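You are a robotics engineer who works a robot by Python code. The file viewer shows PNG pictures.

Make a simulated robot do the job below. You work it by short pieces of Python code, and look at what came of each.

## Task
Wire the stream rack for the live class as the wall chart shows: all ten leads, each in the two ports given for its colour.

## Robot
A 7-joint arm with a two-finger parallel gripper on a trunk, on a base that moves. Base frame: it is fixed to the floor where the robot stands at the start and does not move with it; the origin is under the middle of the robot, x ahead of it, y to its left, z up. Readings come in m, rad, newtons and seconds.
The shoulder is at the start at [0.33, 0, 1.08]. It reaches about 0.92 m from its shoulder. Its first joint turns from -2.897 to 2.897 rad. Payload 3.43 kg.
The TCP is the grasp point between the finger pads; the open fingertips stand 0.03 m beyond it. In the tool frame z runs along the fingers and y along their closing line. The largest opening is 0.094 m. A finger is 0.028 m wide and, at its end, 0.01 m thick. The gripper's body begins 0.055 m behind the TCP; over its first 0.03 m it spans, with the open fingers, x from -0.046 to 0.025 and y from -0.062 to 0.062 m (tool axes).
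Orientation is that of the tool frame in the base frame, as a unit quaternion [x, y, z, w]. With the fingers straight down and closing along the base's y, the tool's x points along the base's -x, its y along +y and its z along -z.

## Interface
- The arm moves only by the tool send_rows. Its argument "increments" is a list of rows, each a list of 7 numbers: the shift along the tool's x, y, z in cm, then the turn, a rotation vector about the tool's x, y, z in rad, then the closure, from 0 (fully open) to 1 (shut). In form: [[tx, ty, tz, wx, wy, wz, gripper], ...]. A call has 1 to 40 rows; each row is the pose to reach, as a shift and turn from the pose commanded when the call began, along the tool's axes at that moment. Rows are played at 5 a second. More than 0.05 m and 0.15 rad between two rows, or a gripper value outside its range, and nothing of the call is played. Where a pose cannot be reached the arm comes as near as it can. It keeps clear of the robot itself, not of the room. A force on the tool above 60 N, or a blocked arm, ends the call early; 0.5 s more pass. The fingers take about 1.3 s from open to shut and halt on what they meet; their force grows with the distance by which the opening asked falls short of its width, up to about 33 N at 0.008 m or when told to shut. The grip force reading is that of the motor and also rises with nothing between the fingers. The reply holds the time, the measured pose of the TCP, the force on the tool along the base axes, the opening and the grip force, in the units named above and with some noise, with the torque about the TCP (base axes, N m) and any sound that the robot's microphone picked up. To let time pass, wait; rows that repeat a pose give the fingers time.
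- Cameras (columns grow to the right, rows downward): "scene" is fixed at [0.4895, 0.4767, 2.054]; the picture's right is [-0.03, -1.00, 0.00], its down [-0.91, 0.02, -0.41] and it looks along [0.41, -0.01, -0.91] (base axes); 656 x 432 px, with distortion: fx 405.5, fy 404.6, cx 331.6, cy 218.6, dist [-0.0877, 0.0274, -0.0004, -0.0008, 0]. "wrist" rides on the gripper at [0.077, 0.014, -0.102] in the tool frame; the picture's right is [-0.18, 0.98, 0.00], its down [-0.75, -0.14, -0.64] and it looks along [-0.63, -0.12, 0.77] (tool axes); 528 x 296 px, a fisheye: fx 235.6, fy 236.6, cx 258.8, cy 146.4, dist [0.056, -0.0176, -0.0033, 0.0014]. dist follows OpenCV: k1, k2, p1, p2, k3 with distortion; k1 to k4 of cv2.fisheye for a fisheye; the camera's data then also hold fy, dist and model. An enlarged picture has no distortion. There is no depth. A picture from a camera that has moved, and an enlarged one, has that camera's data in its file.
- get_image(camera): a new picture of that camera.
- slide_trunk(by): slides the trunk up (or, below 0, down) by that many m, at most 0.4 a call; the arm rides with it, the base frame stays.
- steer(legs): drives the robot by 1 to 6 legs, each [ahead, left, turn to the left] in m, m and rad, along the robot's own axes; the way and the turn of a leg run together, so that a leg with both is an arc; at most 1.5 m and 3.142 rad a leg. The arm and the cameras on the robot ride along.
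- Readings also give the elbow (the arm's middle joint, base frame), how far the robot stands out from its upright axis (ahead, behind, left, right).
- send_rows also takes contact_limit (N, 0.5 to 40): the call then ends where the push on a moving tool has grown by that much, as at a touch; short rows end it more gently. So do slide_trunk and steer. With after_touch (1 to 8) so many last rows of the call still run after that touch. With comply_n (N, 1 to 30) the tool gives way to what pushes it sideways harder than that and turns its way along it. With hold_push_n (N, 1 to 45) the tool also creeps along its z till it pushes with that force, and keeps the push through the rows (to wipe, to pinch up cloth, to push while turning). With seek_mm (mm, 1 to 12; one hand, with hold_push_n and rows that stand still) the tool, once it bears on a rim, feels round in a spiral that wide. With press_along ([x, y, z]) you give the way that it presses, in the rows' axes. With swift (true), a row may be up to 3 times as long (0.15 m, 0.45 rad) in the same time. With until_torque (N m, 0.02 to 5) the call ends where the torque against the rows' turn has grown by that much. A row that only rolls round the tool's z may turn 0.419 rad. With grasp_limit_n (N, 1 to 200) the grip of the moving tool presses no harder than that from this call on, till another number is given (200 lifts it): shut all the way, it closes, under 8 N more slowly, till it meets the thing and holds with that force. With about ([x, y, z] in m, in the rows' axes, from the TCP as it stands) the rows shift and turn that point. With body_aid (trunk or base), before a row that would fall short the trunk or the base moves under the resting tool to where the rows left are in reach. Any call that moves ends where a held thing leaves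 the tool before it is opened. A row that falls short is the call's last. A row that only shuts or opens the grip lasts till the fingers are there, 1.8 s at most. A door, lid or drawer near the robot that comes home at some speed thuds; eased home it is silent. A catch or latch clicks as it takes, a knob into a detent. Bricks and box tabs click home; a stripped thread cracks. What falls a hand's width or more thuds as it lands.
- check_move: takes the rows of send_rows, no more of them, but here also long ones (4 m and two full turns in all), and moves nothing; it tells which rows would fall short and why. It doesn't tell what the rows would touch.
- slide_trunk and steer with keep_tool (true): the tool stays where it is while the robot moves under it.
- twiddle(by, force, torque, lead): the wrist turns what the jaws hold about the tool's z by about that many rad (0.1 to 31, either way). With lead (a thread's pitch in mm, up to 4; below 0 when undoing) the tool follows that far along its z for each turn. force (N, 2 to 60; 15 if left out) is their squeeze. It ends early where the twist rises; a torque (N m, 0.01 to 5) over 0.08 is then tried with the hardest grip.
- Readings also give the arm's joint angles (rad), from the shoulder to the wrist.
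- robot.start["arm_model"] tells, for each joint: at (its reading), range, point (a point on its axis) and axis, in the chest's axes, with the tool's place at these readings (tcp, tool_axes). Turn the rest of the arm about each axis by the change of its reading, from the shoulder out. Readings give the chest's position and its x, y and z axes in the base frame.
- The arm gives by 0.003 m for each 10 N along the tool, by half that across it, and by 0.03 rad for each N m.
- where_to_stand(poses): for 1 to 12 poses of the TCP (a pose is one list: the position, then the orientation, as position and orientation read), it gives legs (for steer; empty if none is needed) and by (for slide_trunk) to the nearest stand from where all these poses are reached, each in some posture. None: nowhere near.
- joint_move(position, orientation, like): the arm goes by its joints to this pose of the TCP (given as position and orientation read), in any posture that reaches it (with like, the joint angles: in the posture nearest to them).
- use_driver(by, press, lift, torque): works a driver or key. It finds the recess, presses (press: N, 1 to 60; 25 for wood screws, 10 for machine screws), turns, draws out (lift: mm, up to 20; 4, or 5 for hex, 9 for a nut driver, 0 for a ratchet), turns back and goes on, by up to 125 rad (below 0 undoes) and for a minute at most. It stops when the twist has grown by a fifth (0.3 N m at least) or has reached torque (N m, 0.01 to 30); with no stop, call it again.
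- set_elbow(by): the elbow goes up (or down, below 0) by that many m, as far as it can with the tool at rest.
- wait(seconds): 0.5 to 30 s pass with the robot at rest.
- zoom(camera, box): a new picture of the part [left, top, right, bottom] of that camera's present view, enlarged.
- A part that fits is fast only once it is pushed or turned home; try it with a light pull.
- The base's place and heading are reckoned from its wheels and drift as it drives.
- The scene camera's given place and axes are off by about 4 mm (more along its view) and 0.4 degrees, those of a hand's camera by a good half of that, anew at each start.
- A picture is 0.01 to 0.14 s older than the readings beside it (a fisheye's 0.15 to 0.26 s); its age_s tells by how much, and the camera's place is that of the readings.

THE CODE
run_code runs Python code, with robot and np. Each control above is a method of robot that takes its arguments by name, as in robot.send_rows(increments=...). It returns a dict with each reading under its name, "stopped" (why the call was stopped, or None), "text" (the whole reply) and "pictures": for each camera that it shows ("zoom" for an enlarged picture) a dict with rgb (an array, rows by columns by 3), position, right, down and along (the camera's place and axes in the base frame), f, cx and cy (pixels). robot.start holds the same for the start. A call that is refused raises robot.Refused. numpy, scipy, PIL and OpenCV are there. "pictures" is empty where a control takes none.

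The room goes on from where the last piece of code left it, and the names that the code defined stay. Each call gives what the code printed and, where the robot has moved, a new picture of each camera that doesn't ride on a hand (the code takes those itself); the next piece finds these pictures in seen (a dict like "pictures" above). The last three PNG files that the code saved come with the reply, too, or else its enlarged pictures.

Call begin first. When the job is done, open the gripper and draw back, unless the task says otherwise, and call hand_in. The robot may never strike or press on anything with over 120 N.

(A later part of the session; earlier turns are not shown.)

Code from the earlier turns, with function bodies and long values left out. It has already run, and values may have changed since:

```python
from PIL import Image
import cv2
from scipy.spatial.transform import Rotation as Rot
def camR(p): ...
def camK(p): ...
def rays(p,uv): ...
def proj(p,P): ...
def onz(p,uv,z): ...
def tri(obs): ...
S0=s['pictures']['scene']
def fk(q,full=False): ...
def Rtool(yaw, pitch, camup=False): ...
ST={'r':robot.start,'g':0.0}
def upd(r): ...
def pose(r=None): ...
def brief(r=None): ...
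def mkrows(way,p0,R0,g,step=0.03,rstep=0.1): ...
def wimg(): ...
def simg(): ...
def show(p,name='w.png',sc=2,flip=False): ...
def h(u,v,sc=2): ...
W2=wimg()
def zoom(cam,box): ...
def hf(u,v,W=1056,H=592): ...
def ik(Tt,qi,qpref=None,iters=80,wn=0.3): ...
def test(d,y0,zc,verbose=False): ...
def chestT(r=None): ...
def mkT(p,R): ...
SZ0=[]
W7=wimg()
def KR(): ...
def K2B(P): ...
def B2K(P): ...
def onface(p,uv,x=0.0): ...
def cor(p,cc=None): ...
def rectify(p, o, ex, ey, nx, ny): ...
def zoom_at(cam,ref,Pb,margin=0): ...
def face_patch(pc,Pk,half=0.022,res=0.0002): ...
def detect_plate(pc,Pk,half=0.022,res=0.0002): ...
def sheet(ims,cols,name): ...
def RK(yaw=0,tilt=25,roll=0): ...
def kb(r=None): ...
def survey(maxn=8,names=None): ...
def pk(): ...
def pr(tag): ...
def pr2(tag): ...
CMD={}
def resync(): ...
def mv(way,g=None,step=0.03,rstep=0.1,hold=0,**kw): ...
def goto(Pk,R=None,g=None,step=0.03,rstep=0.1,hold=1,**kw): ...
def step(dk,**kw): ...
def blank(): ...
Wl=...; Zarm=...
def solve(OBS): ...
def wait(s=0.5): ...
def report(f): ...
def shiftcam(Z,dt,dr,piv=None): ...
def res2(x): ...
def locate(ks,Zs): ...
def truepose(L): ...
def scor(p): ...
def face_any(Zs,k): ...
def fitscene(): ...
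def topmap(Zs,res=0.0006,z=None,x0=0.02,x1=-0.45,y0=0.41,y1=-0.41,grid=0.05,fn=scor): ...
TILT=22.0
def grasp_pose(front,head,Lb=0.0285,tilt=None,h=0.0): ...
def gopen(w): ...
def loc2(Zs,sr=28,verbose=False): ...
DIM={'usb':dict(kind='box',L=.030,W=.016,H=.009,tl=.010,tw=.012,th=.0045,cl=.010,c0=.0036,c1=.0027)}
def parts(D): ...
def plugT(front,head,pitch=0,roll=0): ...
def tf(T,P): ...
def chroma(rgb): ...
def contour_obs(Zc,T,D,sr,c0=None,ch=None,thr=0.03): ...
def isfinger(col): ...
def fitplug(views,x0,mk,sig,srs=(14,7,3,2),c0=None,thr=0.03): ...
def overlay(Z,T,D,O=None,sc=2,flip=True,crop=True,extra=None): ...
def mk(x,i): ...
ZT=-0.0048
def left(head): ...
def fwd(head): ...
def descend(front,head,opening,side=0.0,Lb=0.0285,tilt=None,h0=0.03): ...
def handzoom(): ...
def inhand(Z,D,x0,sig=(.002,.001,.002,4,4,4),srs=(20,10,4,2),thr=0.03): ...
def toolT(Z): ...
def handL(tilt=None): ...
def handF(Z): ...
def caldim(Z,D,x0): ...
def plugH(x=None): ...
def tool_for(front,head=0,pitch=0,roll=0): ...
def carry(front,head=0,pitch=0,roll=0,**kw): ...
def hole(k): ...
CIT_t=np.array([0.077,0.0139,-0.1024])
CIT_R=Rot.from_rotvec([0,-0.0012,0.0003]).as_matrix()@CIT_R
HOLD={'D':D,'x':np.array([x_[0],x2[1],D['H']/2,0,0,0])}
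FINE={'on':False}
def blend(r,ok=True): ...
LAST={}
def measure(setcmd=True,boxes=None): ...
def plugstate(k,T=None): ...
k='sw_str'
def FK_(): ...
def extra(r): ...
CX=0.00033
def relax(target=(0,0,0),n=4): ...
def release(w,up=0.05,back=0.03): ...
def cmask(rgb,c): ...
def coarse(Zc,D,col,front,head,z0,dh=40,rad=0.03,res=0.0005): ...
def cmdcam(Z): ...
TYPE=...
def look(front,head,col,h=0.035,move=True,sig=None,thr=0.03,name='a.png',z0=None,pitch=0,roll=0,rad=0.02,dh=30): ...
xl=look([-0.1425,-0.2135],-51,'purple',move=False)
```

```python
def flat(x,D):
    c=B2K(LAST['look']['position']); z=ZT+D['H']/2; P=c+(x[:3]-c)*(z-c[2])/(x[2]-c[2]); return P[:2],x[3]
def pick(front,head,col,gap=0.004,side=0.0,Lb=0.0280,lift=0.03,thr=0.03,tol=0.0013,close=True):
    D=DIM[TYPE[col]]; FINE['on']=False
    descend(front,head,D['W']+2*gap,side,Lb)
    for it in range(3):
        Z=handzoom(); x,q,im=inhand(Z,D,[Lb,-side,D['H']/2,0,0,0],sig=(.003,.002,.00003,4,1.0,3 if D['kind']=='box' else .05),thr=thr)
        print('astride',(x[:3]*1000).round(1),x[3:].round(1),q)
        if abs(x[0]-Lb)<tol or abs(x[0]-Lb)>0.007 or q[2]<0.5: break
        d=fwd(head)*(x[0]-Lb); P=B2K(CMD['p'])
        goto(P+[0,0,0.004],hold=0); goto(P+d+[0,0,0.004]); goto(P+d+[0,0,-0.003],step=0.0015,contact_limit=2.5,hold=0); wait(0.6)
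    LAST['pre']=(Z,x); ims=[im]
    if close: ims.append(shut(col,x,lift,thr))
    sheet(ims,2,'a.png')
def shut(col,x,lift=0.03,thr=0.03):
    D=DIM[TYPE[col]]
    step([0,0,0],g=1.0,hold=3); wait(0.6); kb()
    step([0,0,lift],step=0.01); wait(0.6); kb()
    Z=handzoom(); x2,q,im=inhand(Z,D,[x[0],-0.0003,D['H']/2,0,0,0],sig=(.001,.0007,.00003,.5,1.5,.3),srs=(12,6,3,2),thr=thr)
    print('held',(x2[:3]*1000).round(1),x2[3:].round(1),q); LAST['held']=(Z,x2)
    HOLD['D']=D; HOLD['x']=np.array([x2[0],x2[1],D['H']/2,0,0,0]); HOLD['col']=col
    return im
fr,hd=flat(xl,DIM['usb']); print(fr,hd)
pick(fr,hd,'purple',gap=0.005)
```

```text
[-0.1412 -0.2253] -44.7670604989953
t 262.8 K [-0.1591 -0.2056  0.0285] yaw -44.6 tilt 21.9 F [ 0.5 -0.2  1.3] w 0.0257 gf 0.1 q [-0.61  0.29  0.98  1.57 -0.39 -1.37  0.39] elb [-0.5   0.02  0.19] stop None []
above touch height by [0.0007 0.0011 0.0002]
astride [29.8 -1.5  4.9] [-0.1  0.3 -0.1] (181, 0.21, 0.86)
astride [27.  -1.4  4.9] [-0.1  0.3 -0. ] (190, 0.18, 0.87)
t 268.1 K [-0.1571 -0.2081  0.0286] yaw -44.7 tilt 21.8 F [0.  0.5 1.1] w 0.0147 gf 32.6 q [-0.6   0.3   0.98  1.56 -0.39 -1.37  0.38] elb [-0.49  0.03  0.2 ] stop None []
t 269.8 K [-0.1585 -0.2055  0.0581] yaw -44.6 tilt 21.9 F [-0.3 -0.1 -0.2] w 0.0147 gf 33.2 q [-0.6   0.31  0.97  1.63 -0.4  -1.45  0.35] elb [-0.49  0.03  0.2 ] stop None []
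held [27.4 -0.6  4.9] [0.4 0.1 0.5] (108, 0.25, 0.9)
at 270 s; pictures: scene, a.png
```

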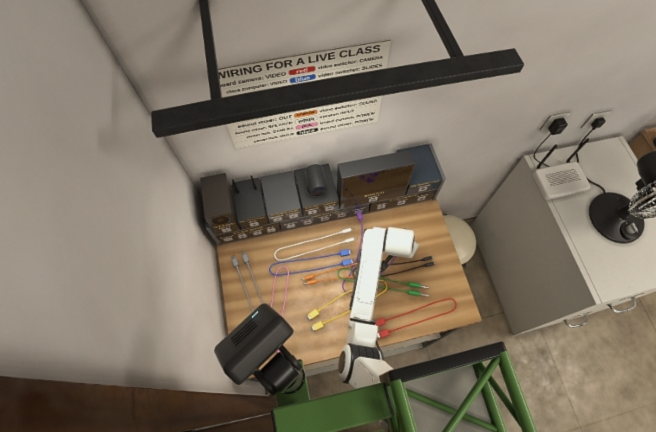

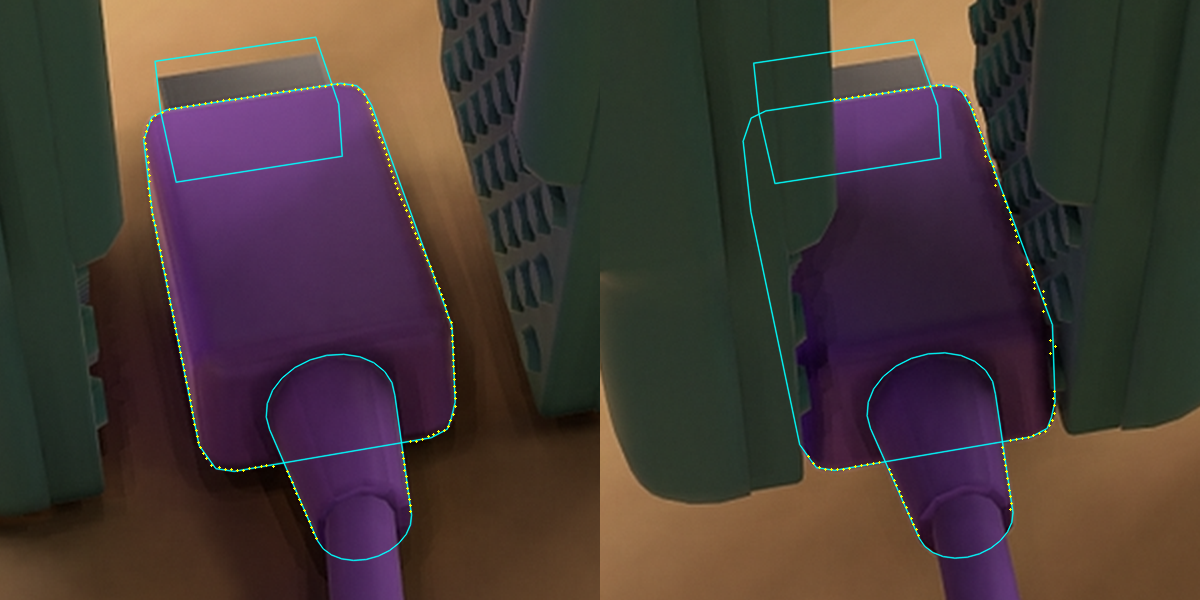

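```python
def recheck(thr=0.03,update=False):
    D=HOLD['D']; Z=handzoom(); x,q,im=inhand(Z,D,HOLD['x'],sig=(.002,.001,.00003,1,3,.3),srs=(10,5,3,2),thr=thr)
    print('  in hand',(x[:3]*1000).round(1),x[3:].round(1),q); LAST['im']=im; return x,q
def approach(k,roll=0,off=(0,0),thr=0.03):
    D=HOLD['D']; H=hole(k)+[0,off[0],off[1]]; FINE['on']=False
    carry(H+[-D['tl']-0.014,0,0],0,0,roll,step=0.015,rstep=0.07); FINE['on']=True
    if measure() is None: return False
    plugstate(k); recheck(thr)
    carry(H+[-D['tl']-0.003,0,0],0,0,roll)
    for i in range(4):
        if measure() is None: return False
        t=plugstate(k)-[0,off[0],off[1]]
        if i>0 and np.abs(t[1:]).max()<0.00035: break
        carry(H+[-D['tl']-0.0015,0,0],0,0,roll)
    Image.fromarray(LAST['im']).save('a.png')
    return True
def insert(k,fmax=19,zb=0.0001):
    D=HOLD['D']; heard=[]; log=[]; checked=False; FINE['on']=True
    for i in range(40):
        F=FK_(); dx=0.0015 if abs(F[0])<12 else 0.0012
        # ease sideways loads a little
        dy=np.clip(F[1],-4,4)*0.00005 if abs(F[1])>1.5 else 0; fz=F[2]+0.28*F[0]; dz=np.clip(fz,-4,4)*0.00005 if abs(fz)>1.5 else 0
        r=step([dx,dy,dz],hold=3); F=FK_(); e=extra(r); log.append((F.round(1).tolist(),e) if e else F.round(1).tolist()); heard+=e
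        if r['stopped']: break
        if not checked and np.linalg.norm(F)>5.0:
            checked=True
            if measure(False) is None: break
            t=plugstate(k)
            if t[0]<0.0012: print('  on the rim',log); return False
        if np.linalg.norm(F)>fmax or abs(F[1])>8: break
    print('  log',log); measure(False); t=plugstate(k); x,q=recheck(); Image.fromarray(LAST['im']).save('b.png')
    return heard,t[0]-D['tl']
def finish(k,w=None,pull=2.5,**kw):
    relax(); relax((pull,0,0),3); measure(False); plugstate(k); relax((-1,0,0))
    release(w or HOLD['D']['W']+0.010,**kw); FINE['on']=False
k='pc_cap'
carry([-0.10,-0.24,0.035],-25,step=0.015,rstep=0.07)
if approach(k): print(insert(k))
```

```text
tip-hole mm [-13.71   0.24  -0.2 ] gap 22.71 head/pitch/roll [0.2 0.1 0.1] fix (15, ['pc_cap', 'pc_net', 'pc_vid']) 0.009 F [-0.3  0.3  0. ]
  in hand [27.4 -0.6  4.9] [0.2 0.1 0.9] (101, 0.32, 0.87)
  tip-hole mm [-3.26  0.59 -0.81] gap 12.26 head/pitch/roll [0.2 0.1 0.1] fix (15, ['pc_net', 'pc_vid']) 0.008 F [ 0.1  0.7 -0.2]
  tip-hole mm [-1.14 -0.07 -0.25] gap 10.14 head/pitch/roll [-0.3  0.   0.1] fix (15, ['pc_net', 'pc_vid']) 0.008 F [-0.1  0.2 -0.5]
  tip-hole mm [ 2.6  -0.22  0.25] gap 6.40 head/pitch/roll [-0.3 -0.2  0.1] fix (14, ['pc_net', 'pc_vid']) 0.007 F [-6.1  1.8  2.4]
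  log [[-0.1, 0.4, -0.3], [-2.9, 0.8, 1.3], [-3.5, 1.1, 1.6], [-6.0, 1.2, 3.0], [-7.1, 1.5, 2.8], [-9.7, 2.8, 3.2], [-11.4, 2.6, 3.2], [-9.7, 2.0, 2.3], ([-9.6, 1.4, 3.2], ['heard: snap']), [-11.6, 2.2, 3.6], [-16.8, 3.5, 5.0], [-20.0, 3.4, 6.0]]
  tip-hole mm [9.31 0.03 0.12] gap -0.31 head/pitch/roll [-0.3 -1.   0.3] fix (14, ['pc_net', 'pc_vid']) 0.009 F [-20.    3.2   5.8]
  in hand [27.4 -0.6  4.9] [0.3 0.4 0.1] (102, 0.23, 0.85)
(['heard: snap'], np.float64(0.0003072312429717918))
at 288 s; pictures: scene, a.png, b.png
```

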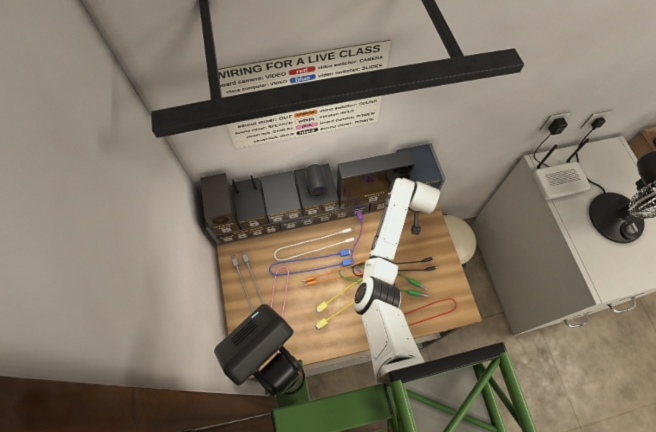

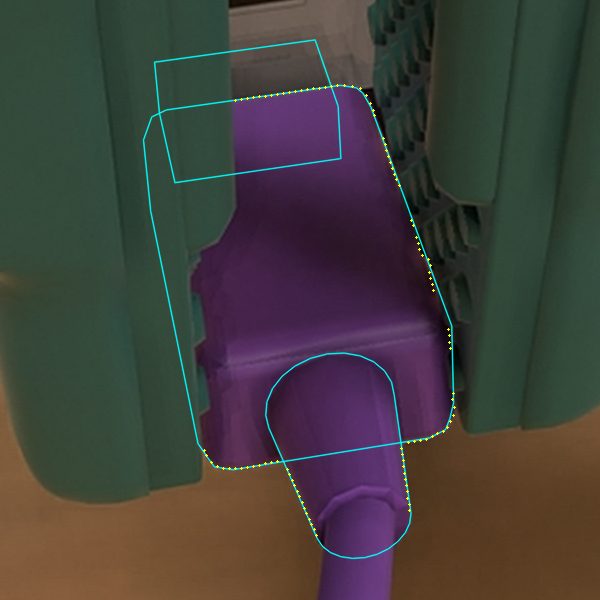

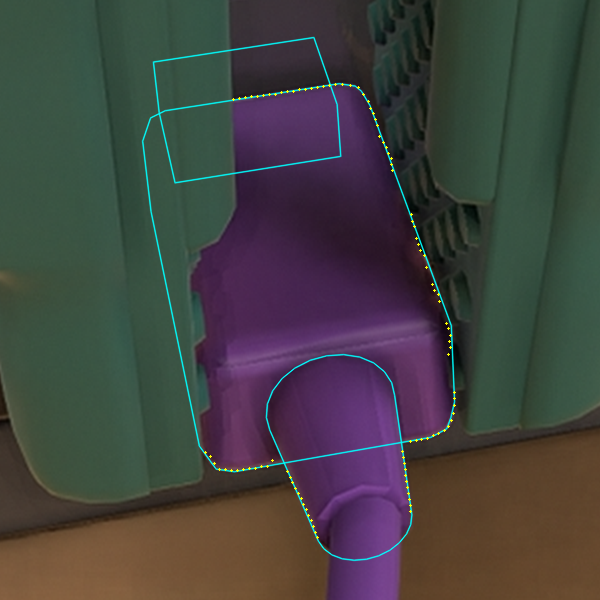

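```python
finish(k)
def elbow_down():
    p,R=CMD['p'].copy(),CMD['R'].copy(); r=upd(robot.set_elbow(by=-0.1)); return r
def park():
    p=B2K(CMD['p'])
    if p[2]<0.12: goto([min(p[0],-0.07),p[1],0.13])
    goto([-0.36,-0.47,0.16],RK(-50,35),step=0.04,rstep=0.13); wait(0.5)
def deskmap(name='a.png',fine=False,res=0.0006):
    S=simg()
    Zs=[zoom('scene',[u,v,u+150,v+100]) for v in (195,285) for u in (205,340)]
    LAST['map']=[S]+Zs; Image.fromarray(topmap([S]+Zs,res=res,x0=0.05)).save(name)
park(); kb(); deskmap()
```

```text
relaxed [-0.4 -0.   1.2] []
  relaxed [ 2.5 -0.9  0.5] []
  tip-hole mm [9.24 0.05 0.26] gap -0.24 head/pitch/roll [-0.4  0.2  0. ] fix (14, ['pc_net', 'pc_vid']) 0.011 F [ 2.5 -0.8  1. ]
  relaxed [-0.3 -0.1 -0.9] []
t 298.4 K [-0.0244 -0.2573  0.0579] yaw -0.2 tilt 21.9 F [-0.3 -0.  -0.2] w 0.0258 gf 0.0 q [-0.01  0.69  0.66  1.05 -0.19 -1.3  -0.57] elb [-0.36 -0.04  0.28] stop None []
t 300.9 K [-0.055  -0.2584  0.1075] yaw -0.2 tilt 21.9 F [ 0.1 -0.   0.2] w 0.0258 gf 0.0 q [-0.09  0.65  0.72  1.33 -0.2  -1.51 -0.61] elb [-0.37 -0.02  0.27] stop None []
t 304.6 K [-0.36   -0.4694  0.1605] yaw -49.9 tilt 34.8 F [ 0.   0.  -0.1] w 0.0258 gf 0.1 q [ 0.08  0.42  1.09  1.93 -0.16 -1.54 -0.42] elb [-0.46 -0.06  0.21] stop None []
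at 305 s; pictures: scene, a.png
```

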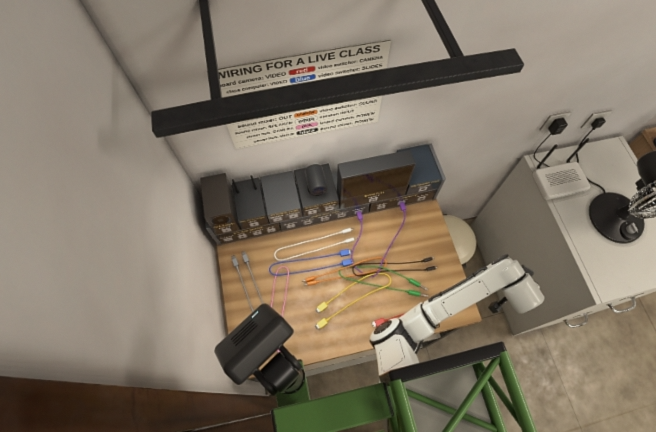

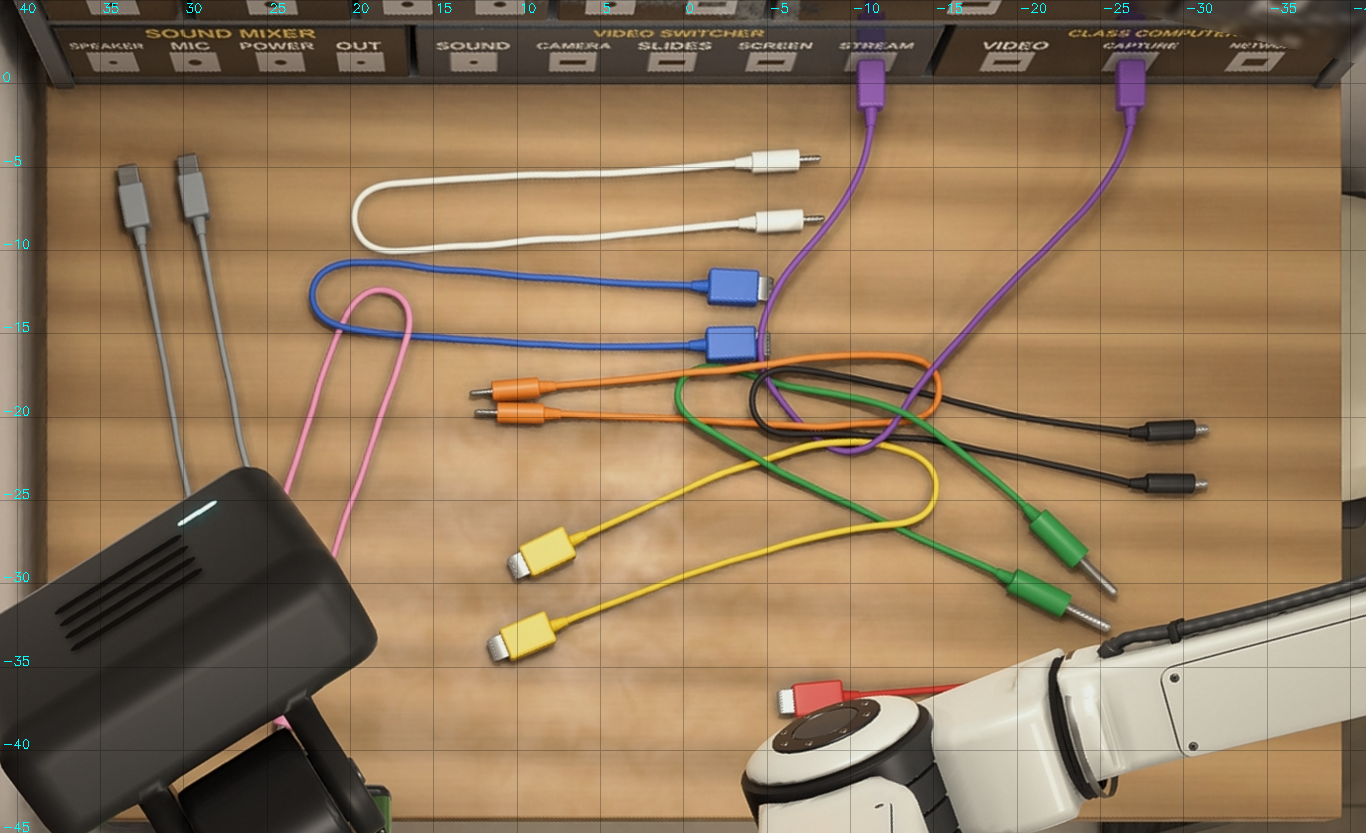

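```python
qz=np.array([-0.75,0.22,0.07,1.77,-0.39,-1.48,0.61]); T,pts,axs=fk(qz,True); Cz=chestT()
j6=B2K(tf(Cz,pts[5])); a6=KR().T@Cz[:3,:3]@axs[5]; print('j6',j6,a6,'tcp',B2K(tf(Cz,T[:3,3])))
for uv in [(199,560),(218,515),(232,610),(490,435),(272,440),(400,312)]:
    P=B2K(onz(scor(Zarm),[h(*uv,1.5)],j6[2]+0.785)[0]); d=P-j6; print(uv,P,'along axis',d@a6,'off',np.linalg.norm(d-(d@a6)*a6))
# room corner seen from two wrist views
def vplane(p,uv):
    c=B2K(p['position']); d=rays(p,[uv])[0]@KR(); return c,d
A=[];b=[]
for p,uv in [(W7,hf(103,200)),(W2,hf(325,480)),(Wl,hf(200,200))][:2]+[(scor(S0),h(330,277))]:
    c,d=vplane(p,uv); n=np.array([-d[1],d[0]])/np.hypot(d[0],d[1]); A.append(n); b.append(n@c[:2]); print(c,d)
print(np.linalg.lstsq(np.array(A),np.array(b),rcond=None)[:2])
show(zoom('scene',[170,150,260,260]),'a.png',1.5)
```

```text
j6 [-0.2511  0.2028  0.3104] [ 0.4621 -0.822   0.3329] tcp [-0.131   0.203   0.1443]
(199, 560) [-0.2925  0.2902  0.3104] along axis -0.09099915135760307 off 0.03281191564534552
(218, 515) [-0.2745  0.2793  0.3104] along axis -0.07378124450534963 off 0.03114583597517691
(232, 610) [-0.3175  0.279   0.3104] along axis -0.09340376394576674 off 0.03885403465182885
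(490, 435) [-0.266   0.1552  0.3104] along axis 0.03218151887963396 off 0.03808417458669339
(272, 440) [-0.2461  0.2511  0.3104] along axis -0.03742950876278032 off 0.03098877585450619
(400, 312) [-0.1993  0.1849  0.3104] along axis 0.038621690137166965 off 0.03880148058600625
[-0.308  -0.0075  0.2562] [0.749  0.6575 0.0818]
[-0.5937  0.0505  0.3238] [0.905  0.4228 0.0461]
[-0.5507  0.1169  1.2678] [ 0.6128  0.2454 -0.7512]
(array([0.1568, 0.4006]), array([0.]))
at 305 s; pictures: a.png
```

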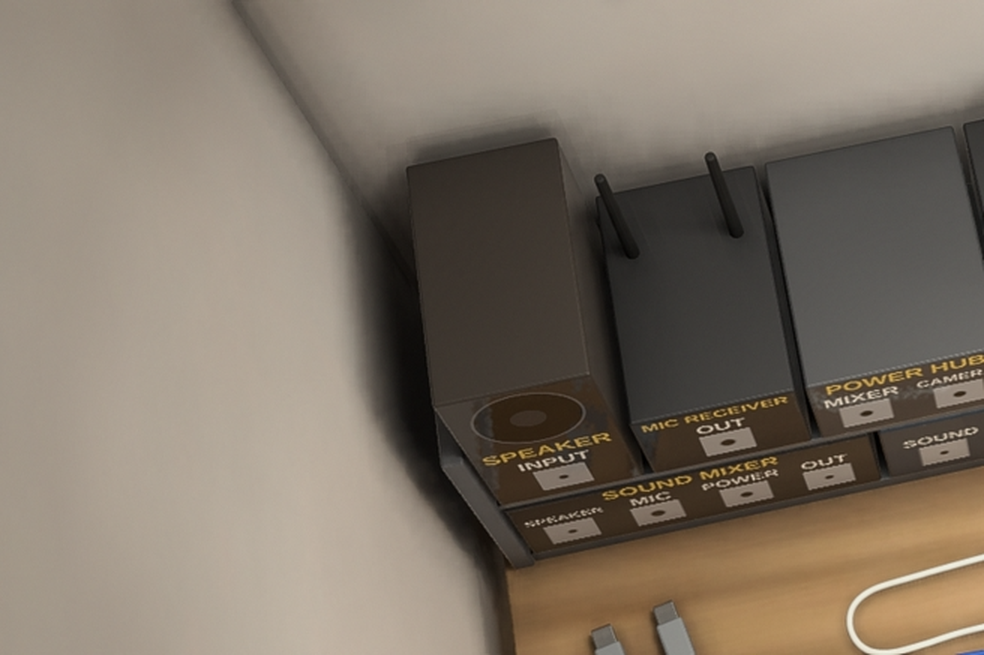

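```python
WALL=0.400
def clear_q(q):
    T,pts,axs=fk(np.array(q),True); C=chestT(); j6=B2K(tf(C,pts[5])); a=KR().T@C[:3,:3]@axs[5]
    el=B2K(tf(C,pts[3])); Rk=KR().T@C[:3,:3]@T[:3,:3]; p=B2K(tf(C,T[:3,3]))
    wr=max(j6[1]-0.10*a[1],j6[1]+0.04*a[1])+0.042*np.sqrt(1-a[1]**2)
    body=max((p+Rk@np.array([a_,b_,c_]))[1] for a_ in(-.025,.025) for b_ in(-.064,.064) for c_ in(-.055,-.115))
    return np.round([WALL-wr,WALL-body,WALL-el[1]-0.08,el[2]-0.07],3)
def predict(Pk,R,n=10):
    q=np.array(ST['r']['joint angles']); Ci=np.linalg.inv(chestT()); pb=K2B(Pk); rv=Rot.from_matrix(CMD['R'].T@R).as_rotvec(); worst=None
    for t in np.linspace(0,1,n+1)[1:]:
        q,e=ik(Ci@mkT(CMD['p']+(pb-CMD['p'])*t,CMD['R']@Rot.from_rotvec(rv*t).as_matrix()),q,iters=15); c=clear_q(q); worst=c if worst is None else np.minimum(worst,c)
    return q.round(2),round(e,4),worst
def cl(): print('clear wrist/body/elbow/elbow-z',clear_q(ST['r']['joint angles']))
DIM['rj']=dict(kind='box',L=.028,W=.015,H=.012,tl=.013,tw=.0118,th=.008,cl=.010,c0=.0039,c1=.0028,b=.0019)
goto([-0.2,-0.1,0.15],RK(0,TILT),step=0.04,rstep=0.13); goto([-0.14,0.15,0.11],RK(8,TILT),step=0.04); kb()
elbow_down(); kb(); cl()
P,R=grasp_pose([-0.056,0.2965],8.4,h=0.035); print(P,predict(P,R))
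P0,R=grasp_pose([-0.056,0.2965],8.4); print(P0,predict(P0,R))
```

```text
t 309.6 K [-0.1413  0.1509  0.1098] yaw 8.3 tilt 21.9 F [-0.4  0.5  0.6] w 0.0258 gf 0.0 q [-1.12  0.3   0.73  1.76 -0.28 -1.6   0.17] elb [-0.53  0.09  0.2 ] stop None []
t 310.8 K [-0.1411  0.1507  0.1096] yaw 8.3 tilt 21.9 F [-0.6 -0.2 -1.1] w 0.0258 gf 0.1 q [-0.96  0.26  0.52  1.77 -0.23 -1.62  0.23] elb [-0.53  0.07  0.19] stop None []
clear wrist/body/elbow/elbow-z [0.153 0.186 0.246 0.124]
[-0.0825  0.2926  0.0633] (array([-0.94,  0.57,  0.42,  1.14, -0.38, -1.31,  0.42]), np.float64(0.0), array([0.012, 0.044, 0.164, 0.127]))
[-0.0825  0.2926  0.0283] (array([-0.92,  0.57,  0.42,  1.03, -0.38, -1.21,  0.45]), np.float64(0.0), array([0.012, 0.044, 0.167, 0.127]))
at 311 s; pictures: scene
```

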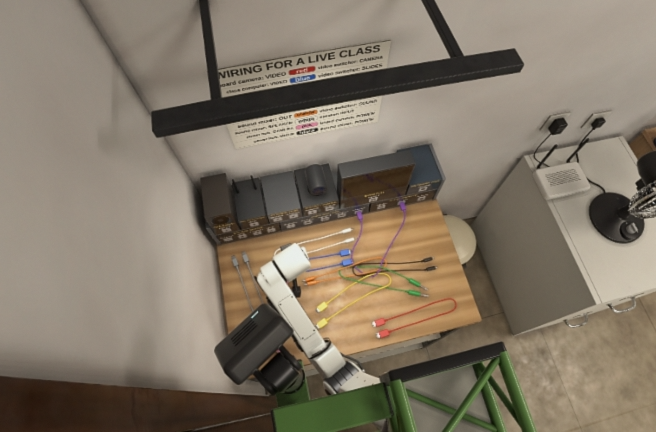

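```python
P,R=grasp_pose([-0.056,0.285],25,h=0.035); print(predict(P,R))
goto(P,R,g=gopen(0.06),step=0.02); kb(); cl()
xl=look([-0.056,0.2965],8.4,'grey',move=False,thr=0.02)
```

```text
(array([-0.88,  0.52,  0.41,  1.24, -0.22, -1.34,  0.05]), np.float64(0.0), array([0.051, 0.067, 0.183, 0.127]))
t 312.9 K [-0.0807  0.2735  0.0635] yaw 24.9 tilt 21.9 F [ 0.5 -0.6 -1.1] w 0.0597 gf 0.1 q [-0.87  0.52  0.39  1.24 -0.22 -1.34  0.06] elb [-0.47  0.13  0.24] stop None []
clear wrist/body/elbow/elbow-z [0.05  0.067 0.185 0.168]
look score 0.86 front [-0.0548  0.2958] z-flat 0.0 mm head/pitch/roll [11.9 -5.6  0.1] (154, 0.22, 0.94)
at 314 s; pictures: scene, a.png
```

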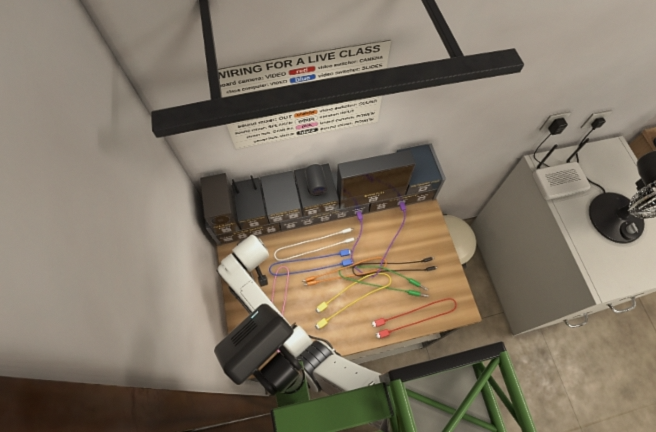

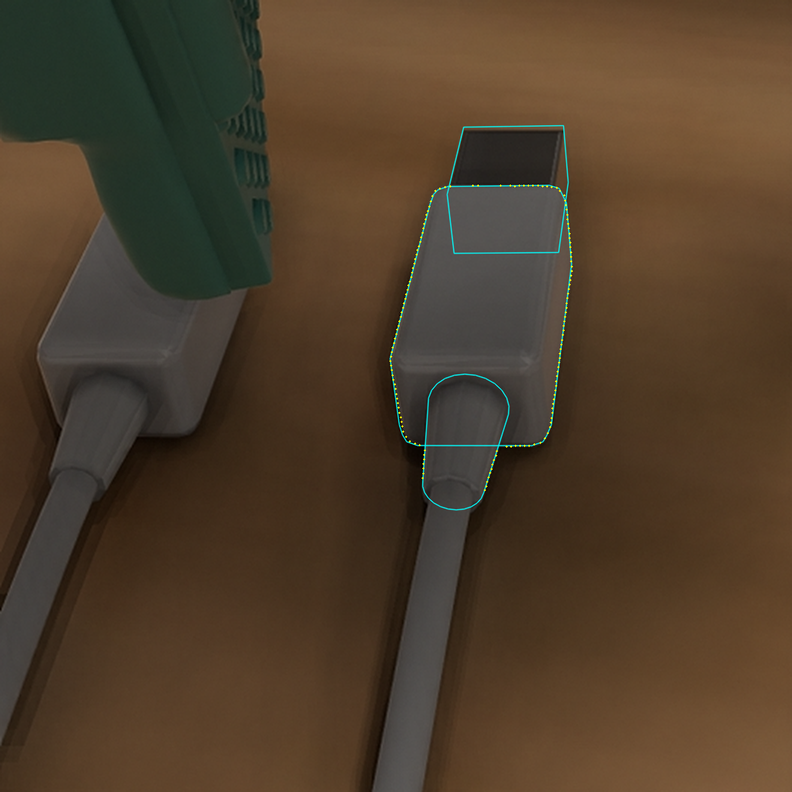

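```python
DIM['hdmi']=dict(kind='box',L=.030,W=.021,H=.011,tl=.009,tw=.014,th=.0045,cl=.010,c0=.0039,c1=.0028,b=.0019)
DIM['jack']=dict(kind='cyl',L=.028,W=.012,H=.012,tl=.013,tw=.0035,cl=.010,c0=.0039,c1=.0028,b=.0008)
DIM['dc']=dict(kind='cyl',L=.029,W=.012,H=.012,tl=.008,tw=.0055,cl=.010,c0=.0039,c1=.0028,b=.0008)
DIM['big']=dict(kind='cyl',L=.037,W=.015,H=.015,tl=.028,tw=.0063,cl=.010,c0=.0039,c1=.0028,b=.0008)
def bestZ(Zs,P):
    best=None
    for Z in Zs:
        Zc=scor(Z); uv=proj(Zc,K2B(P))[0]; H,W=Z['rgb'].shape[:2]; m=min(uv[0],uv[1],W-uv[0],H-uv[1])
        if best is None or m>best[0]: best=(m,Zc)
    return best[1]
def fitdims(views,typ,front,head,thr=0.03,srs=(6,4,2,2),hs=0.001):
    D=DIM[typ]; nv=len(views)
    def mk(x,i):
        d=dict(D); d.update(L=x[3],W=x[4],H=x[5] if D['kind']=='box' else x[4],c0=x[6],c1=x[7])
        T=plugT([x[0],x[1],ZT+d['H']/2],x[2])
        if i>0: T[:2,3]+=x[8+2*(i-1):10+2*(i-1)]
        return T,d
    x,O,q=fitplug(views,[front[0],front[1],head,D['L'],D['W'],D['H'],D['c0'],D['c1']]+[0,0]*(nv-1),mk,[.003,.003,5,.002,.002,hs,.0003,.0003]+[.002,.002]*(nv-1),srs,thr=thr)
    return x,q,mk,O
Zg=bestZ(SZ0,[-0.07,0.29,0])
x_,q,mk,O=fitdims([LAST['look'],Zg],'rj',[-0.056,0.296],11,thr=0.02); print(x_,q); DIM['rj']=mk(x_,0)[1]; xg=x_
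def crop_ov(Zc,T,D,O=None,sc=4,hs=150):
    im=overlay(Zc,T,D,O,sc=sc,flip=False,crop=False); c=((proj(Zc,tf(T,[-0.012,0,0]))[0]+.5)*sc).astype(int); c=np.clip(c,hs,np.array(im.shape[1::-1])-hs)
    return im[c[1]-hs:c[1]+hs,c[0]-hs:c[0]+hs]
ims=[crop_ov(Zg,*mk(x_,1),hs=200)]
for col,fr,hd in [('blue',[-0.124,-0.045],-92),('red',[-0.371,-0.066],93),('orange',[-0.2275,0.112],90),('black',[-0.195,-0.306],-88),('green',[-0.289,-0.237],-111)]:
    Zc=bestZ(SZ0,fr+[0]); typ=TYPE[col]
    x_,q,mk,O=fitdims([Zc],typ,fr,hd,hs=0.00002); print(col,x_,q); ims.append(crop_ov(Zc,*mk(x_,0),hs=200)); DIM[typ]=mk(x_,0)[1]
sheet(ims,3,'a.png')
```

```text
[-0.055   0.2956 10.5331  0.0259  0.015   0.0127  0.0039  0.0028 -0.0018 -0.0004] (201, 0.11, 0.96)
blue [ -0.1238  -0.0444 -92.6354   0.0297   0.0202   0.011    0.0041   0.0029] (62, 0.11, 1.0)
red [-0.3702 -0.066  94.7336  0.0281  0.0164  0.011   0.0041  0.0029] (52, 0.17, 0.94)
orange [-0.2281  0.112  88.2442  0.0324  0.0135  0.012   0.004   0.0028] (52, 0.12, 0.88)
black [ -0.1954  -0.3045 -86.9511   0.0291   0.0117   0.012    0.0039   0.0028] (45, 0.07, 0.93)
green [  -0.2882   -0.2363 -110.3063    0.0364    0.0143    0.015     0.0038    0.0025] (64, 0.1, 0.98)
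at 314 s; pictures: a.png
```

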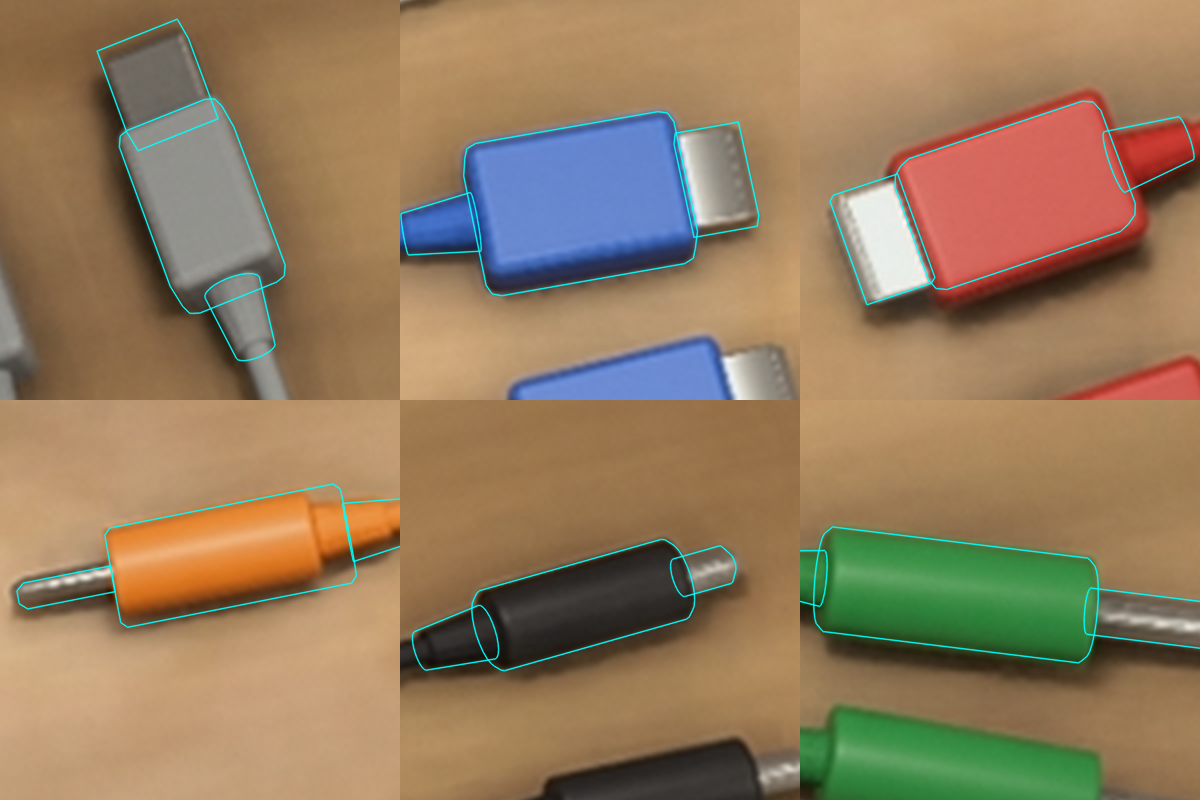

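```python
DIM['rj'].update(L=.026,W=.015,H=.0128,tl=.011)
DIM['hdmi'].update(L=.030,W=.020,H=.011,c0=.0039,c1=.0028)
DIM['jack'].update(L=.028,W=.012,H=.012,c0=.0039,c1=.0028)
DIM['dc'].update(L=.0295,W=.012,H=.012,c0=.0039,c1=.0028)
DIM['big'].update(L=.036,W=.014,H=.014,c0=.0039,c1=.0028)
fr=np.array([xg[0],xg[1],0])-0.016*fwd(10.5)+0.016*fwd(18)
print(predict(*grasp_pose(fr,18)))
D=DIM['rj']; descend(fr[:2],18,0.027); cl()
Z=handzoom(); x,q,im=inhand(Z,D,[0.028,-0.002,D['H']/2,-7.5,0,0],sig=(.003,.002,.00003,4,1.0,3),thr=0.02); print(x,q); Image.fromarray(im).save('a.png')
```

```text
(array([-0.89,  0.54,  0.39,  1.07, -0.29, -1.21,  0.25]), np.float64(0.0), array([0.027, 0.049, 0.176, 0.169]))
t 318.1 K [-0.0805  0.2884  0.0273] yaw 18.0 tilt 21.8 F [-0.6 -0.1  1.4] w 0.0269 gf 0.1 q [-0.88  0.55  0.38  1.07 -0.28 -1.22  0.25] elb [-0.46  0.14  0.25] stop None []
above touch height by [ 0.0004 -0.001  -0.001 ]
clear wrist/body/elbow/elbow-z [0.027 0.049 0.177 0.175]
[ 0.0275 -0.0017  0.0064 -7.4327 -0.5997 -0.07  ] (154, 0.22, 0.95)
at 318 s; pictures: scene, a.png
```

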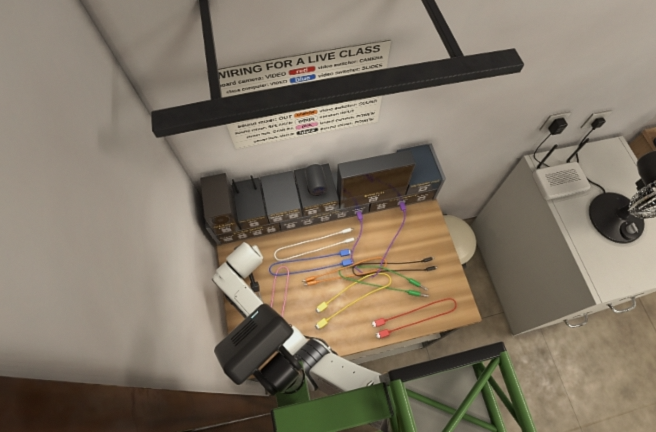

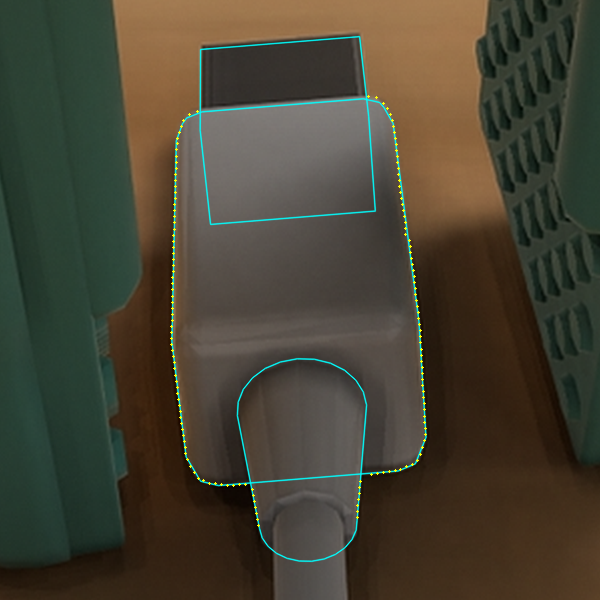

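```python
im=shut('grey',x,thr=0.02); Image.fromarray(im).save('a.png')
def chk(way,step=0.04,rstep=0.13):
    rows=mkrows([(K2B(p),R) for p,R in way],CMD['p'],CMD['R'],ST['g'],step,rstep); return robot.check_move(increments=rows[:40])['text'],len(rows)
def path(way,step=0.02,rstep=0.08,**kw):
    for p,R in way:
        r=goto(p,R,step=step,rstep=rstep,hold=0,**kw)
        e=[l for l in extra(r)]
        if e or r['stopped'] or np.linalg.norm(FK_())>4: print('PATH',p,e,FK_()); return False
    return True
way=[([-0.08,0.25,0.2],RK(15,30)),([-0.08,0.17,0.40],RK(10,60)),([-0.07,0.10,0.52],RK(5,80)),([-0.10,0.02,0.62],RK(0,90))]
print(chk(way)); print(predict(*way[0]))
```

```text
t 320.1 K [-0.0805  0.2886  0.0273] yaw 18.0 tilt 22.2 F [-0.2  0.8  1.6] w 0.0138 gf 33.0 q [-0.88  0.54  0.38  1.08 -0.28 -1.21  0.25] elb [-0.47  0.14  0.24] stop None []
t 321.9 K [-0.0805  0.2882  0.0593] yaw 17.9 tilt 22.2 F [-0.1 -0.5 -0.4] w 0.0138 gf 33.1 q [-0.9   0.54  0.38  1.18 -0.28 -1.3   0.23] elb [-0.47  0.14  0.25] stop None []
held [27.1 -0.8  6.4] [ 0.  -0.4 -0.7] (50, 0.22, 0.98)
('every row is in reach', 18)
(array([-0.92,  0.52,  0.4 ,  1.61, -0.32, -1.58,  0.16]), np.float64(0.0), array([0.032, 0.054, 0.177, 0.167]))
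at 322 s; pictures: scene, a.png
```

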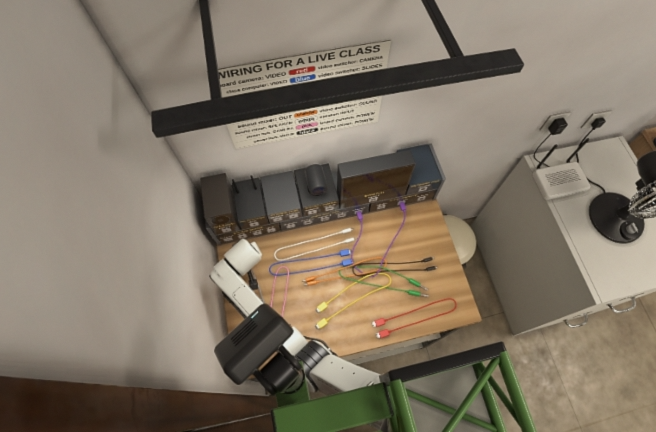

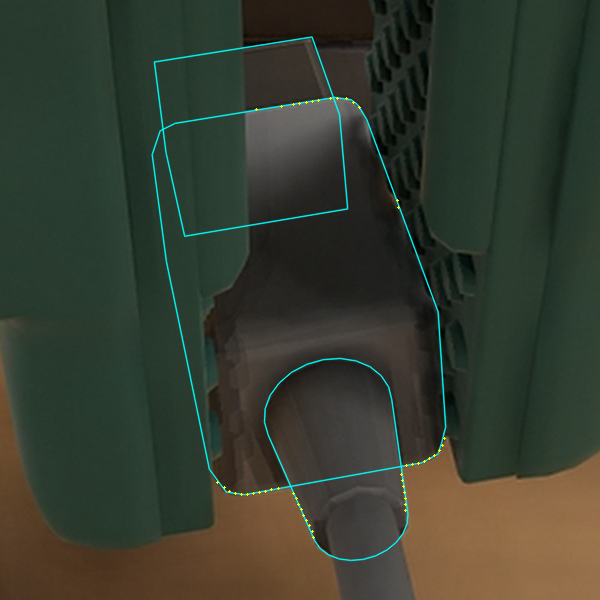

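```python
path(way[:2]); wait(0.5); kb(); cl()
show(zoom('scene',[190,190,400,380]),'a.png',1.5); show(wimg(),'b.png',1.5,True)
```

```text
t 327.0 K [-0.0801  0.1697  0.4005] yaw 9.9 tilt 60.2 F [ 0.3  0.1 -0.1] w 0.0138 gf 33.0 q [-0.86  0.52  0.35  2.1  -0.41 -1.52  0.05] elb [-0.46  0.13  0.24] stop None []
clear wrist/body/elbow/elbow-z [0.155 0.173 0.185 0.17 ]
at 327 s; pictures: scene, a.png, b.png
```

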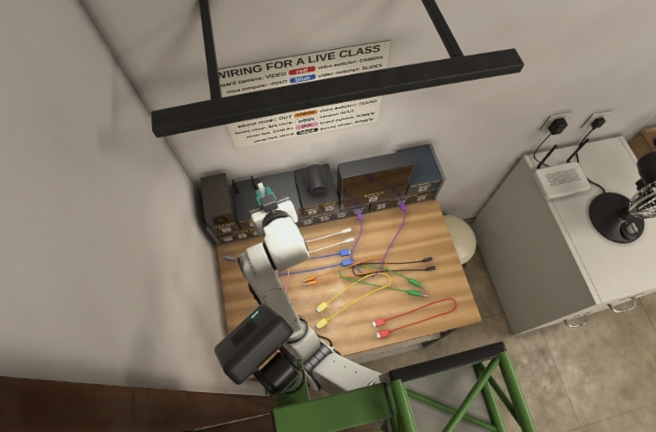

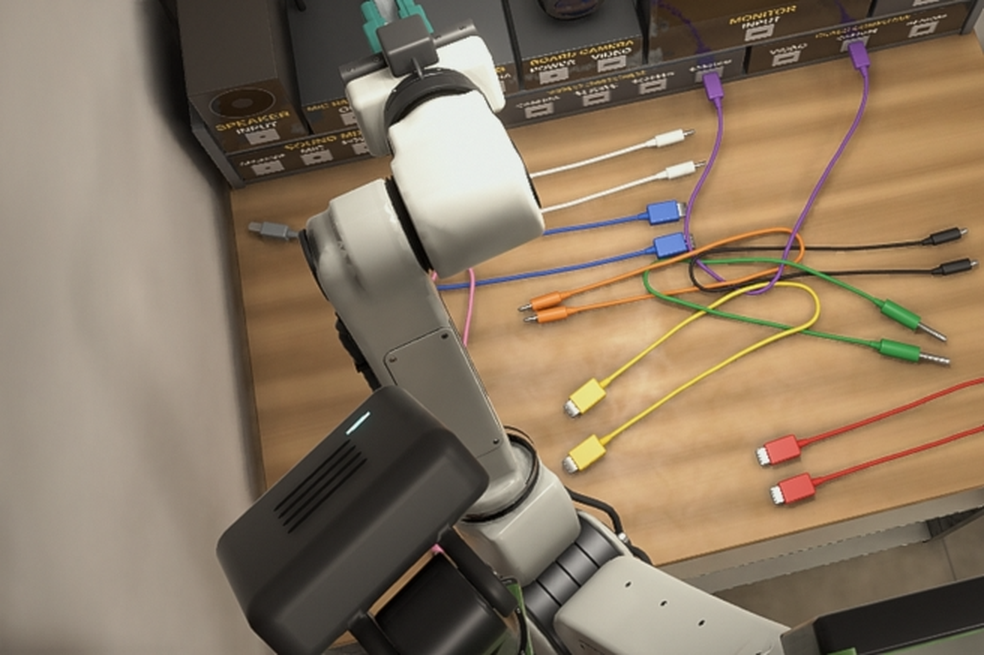

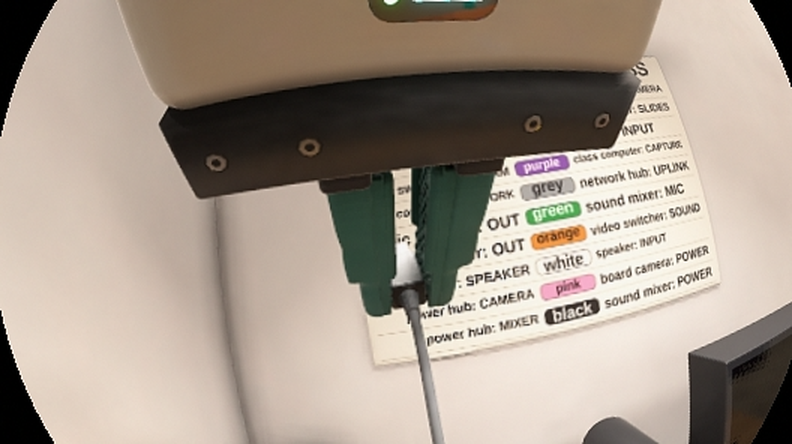

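```python
way=[([-0.07,0.15,0.52],RK(10,80)),([-0.08,0.10,0.63],RK(5,90)),([-0.12,-0.10,0.63],RK(0,90))]
c=chk(way); print(c)
if 'every' in c[0]:
    path(way); wait(1.0); kb(); cl()
show(zoom('scene',[190,130,460,380]),'a.png',1.5)
```

```text
('every row is in reach', 14)
t 334.8 K [-0.1212 -0.1     0.6306] yaw -0.1 tilt 89.9 F [-0.2  0.1 -0.3] w 0.0138 gf 32.8 q [-0.38  0.91  0.47  2.45 -0.07 -1.71 -0.38] elb [-0.32  0.08  0.35] stop None []
clear wrist/body/elbow/elbow-z [0.39  0.435 0.239 0.276]
at 335 s; pictures: scene, a.png
```

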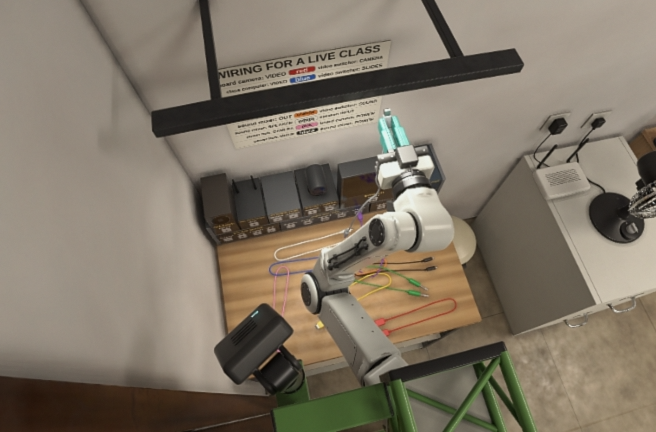

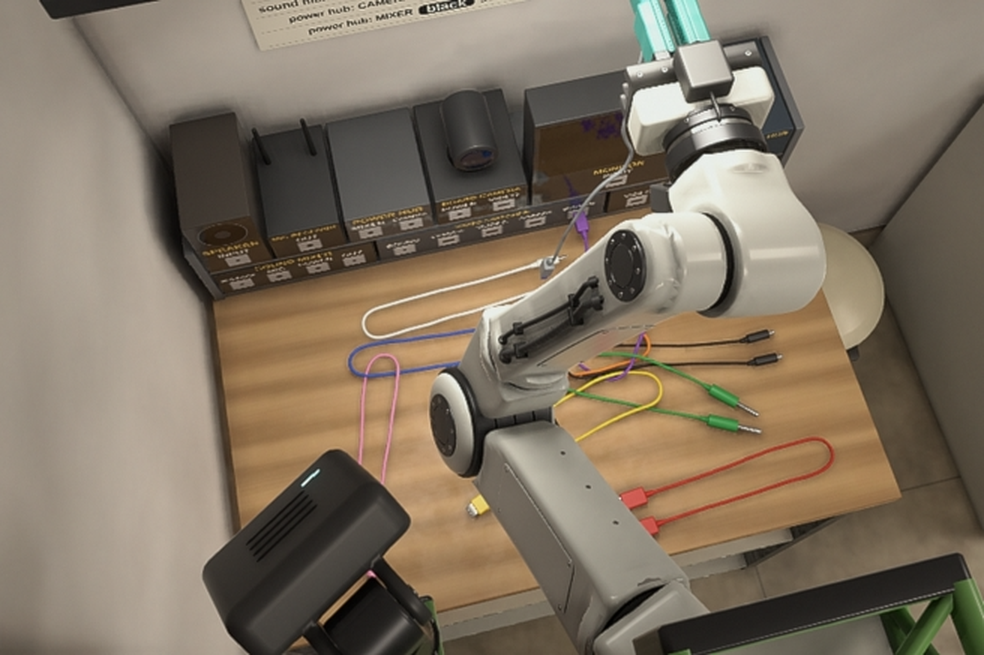

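```python
way=[([-0.14,-0.29,0.62],RK(-30,90))]
c=chk(way); print(c)
path(way); wait(2.0); kb()
Zh=zoom('scene',[370,170,500,290]); show(Zh,'a.png',1.5)
```

```text
('every row is in reach', 5)
t 343.0 K [-0.1407 -0.2917  0.6193] yaw -30.4 tilt 90.2 F [-0.1  0.1 -0.2] w 0.0138 gf 33.3 q [-0.15  0.93  0.55  2.28 -0.29 -1.42 -0.41] elb [-0.3   0.    0.35] stop None []
at 343 s; pictures: scene, a.png
```

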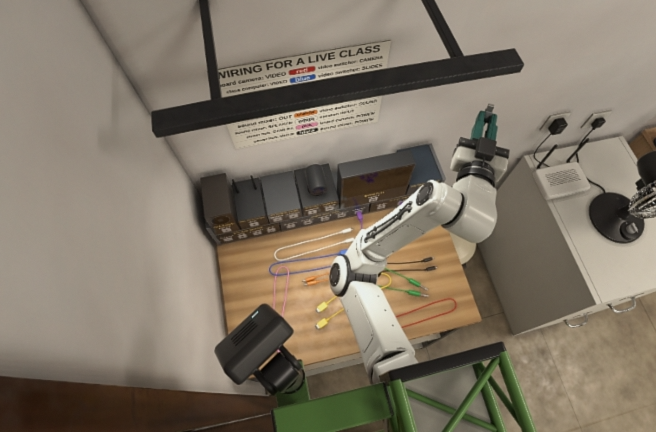

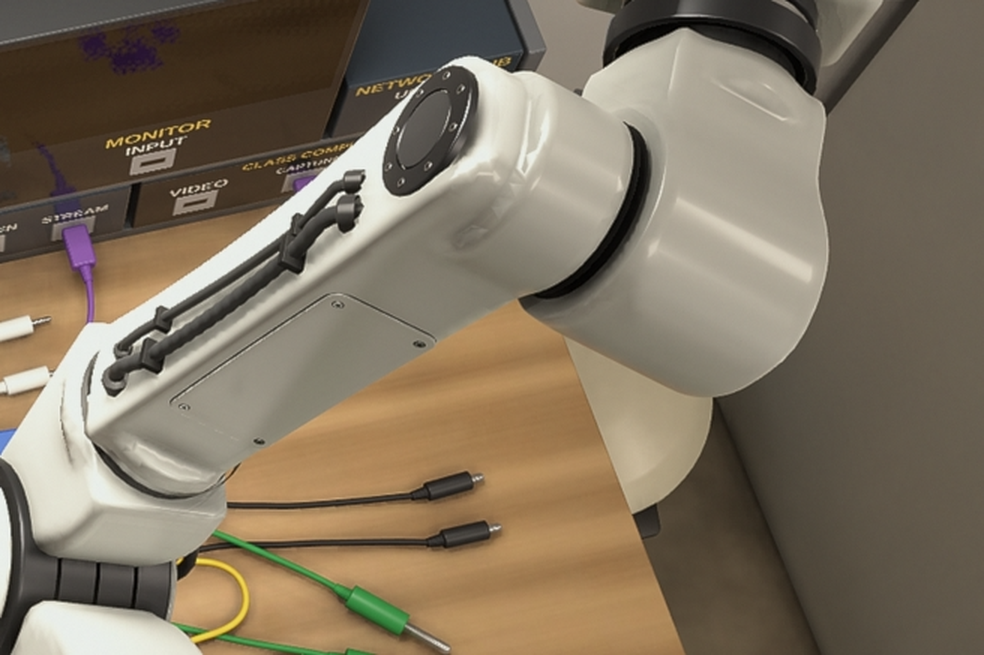

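```python
way=[([-0.13,-0.225,0.60],RK(-90,90)),([-0.13,-0.24,0.56],RK(-90,90)),([-0.14,-0.30,0.50],RK(-90,85)),([-0.19,-0.32,0.44],RK(-90,75))]
c=chk(way); print(c)
if 'every' in c[0]:
    path(way[:1]); wait(1.5); show(zoom('scene',[340,170,500,290]),'a.png',1.5)
    path(way[1:],step=0.012); wait(1.0); kb()
    show(zoom('scene',[340,170,500,290]),'b.png',1.5)
```

```text
('every row is in reach', 17)
t 357.4 K [-0.1883 -0.3193  0.4404] yaw -89.8 tilt 75.0 F [-0.1 -0.4 -0.5] w 0.0138 gf 33.0 q [-0.33  0.66  0.7   1.81 -1.48 -1.29  0.7 ] elb [-0.37  0.04  0.26] stop None []
at 357 s; pictures: scene, a.png, b.png
```

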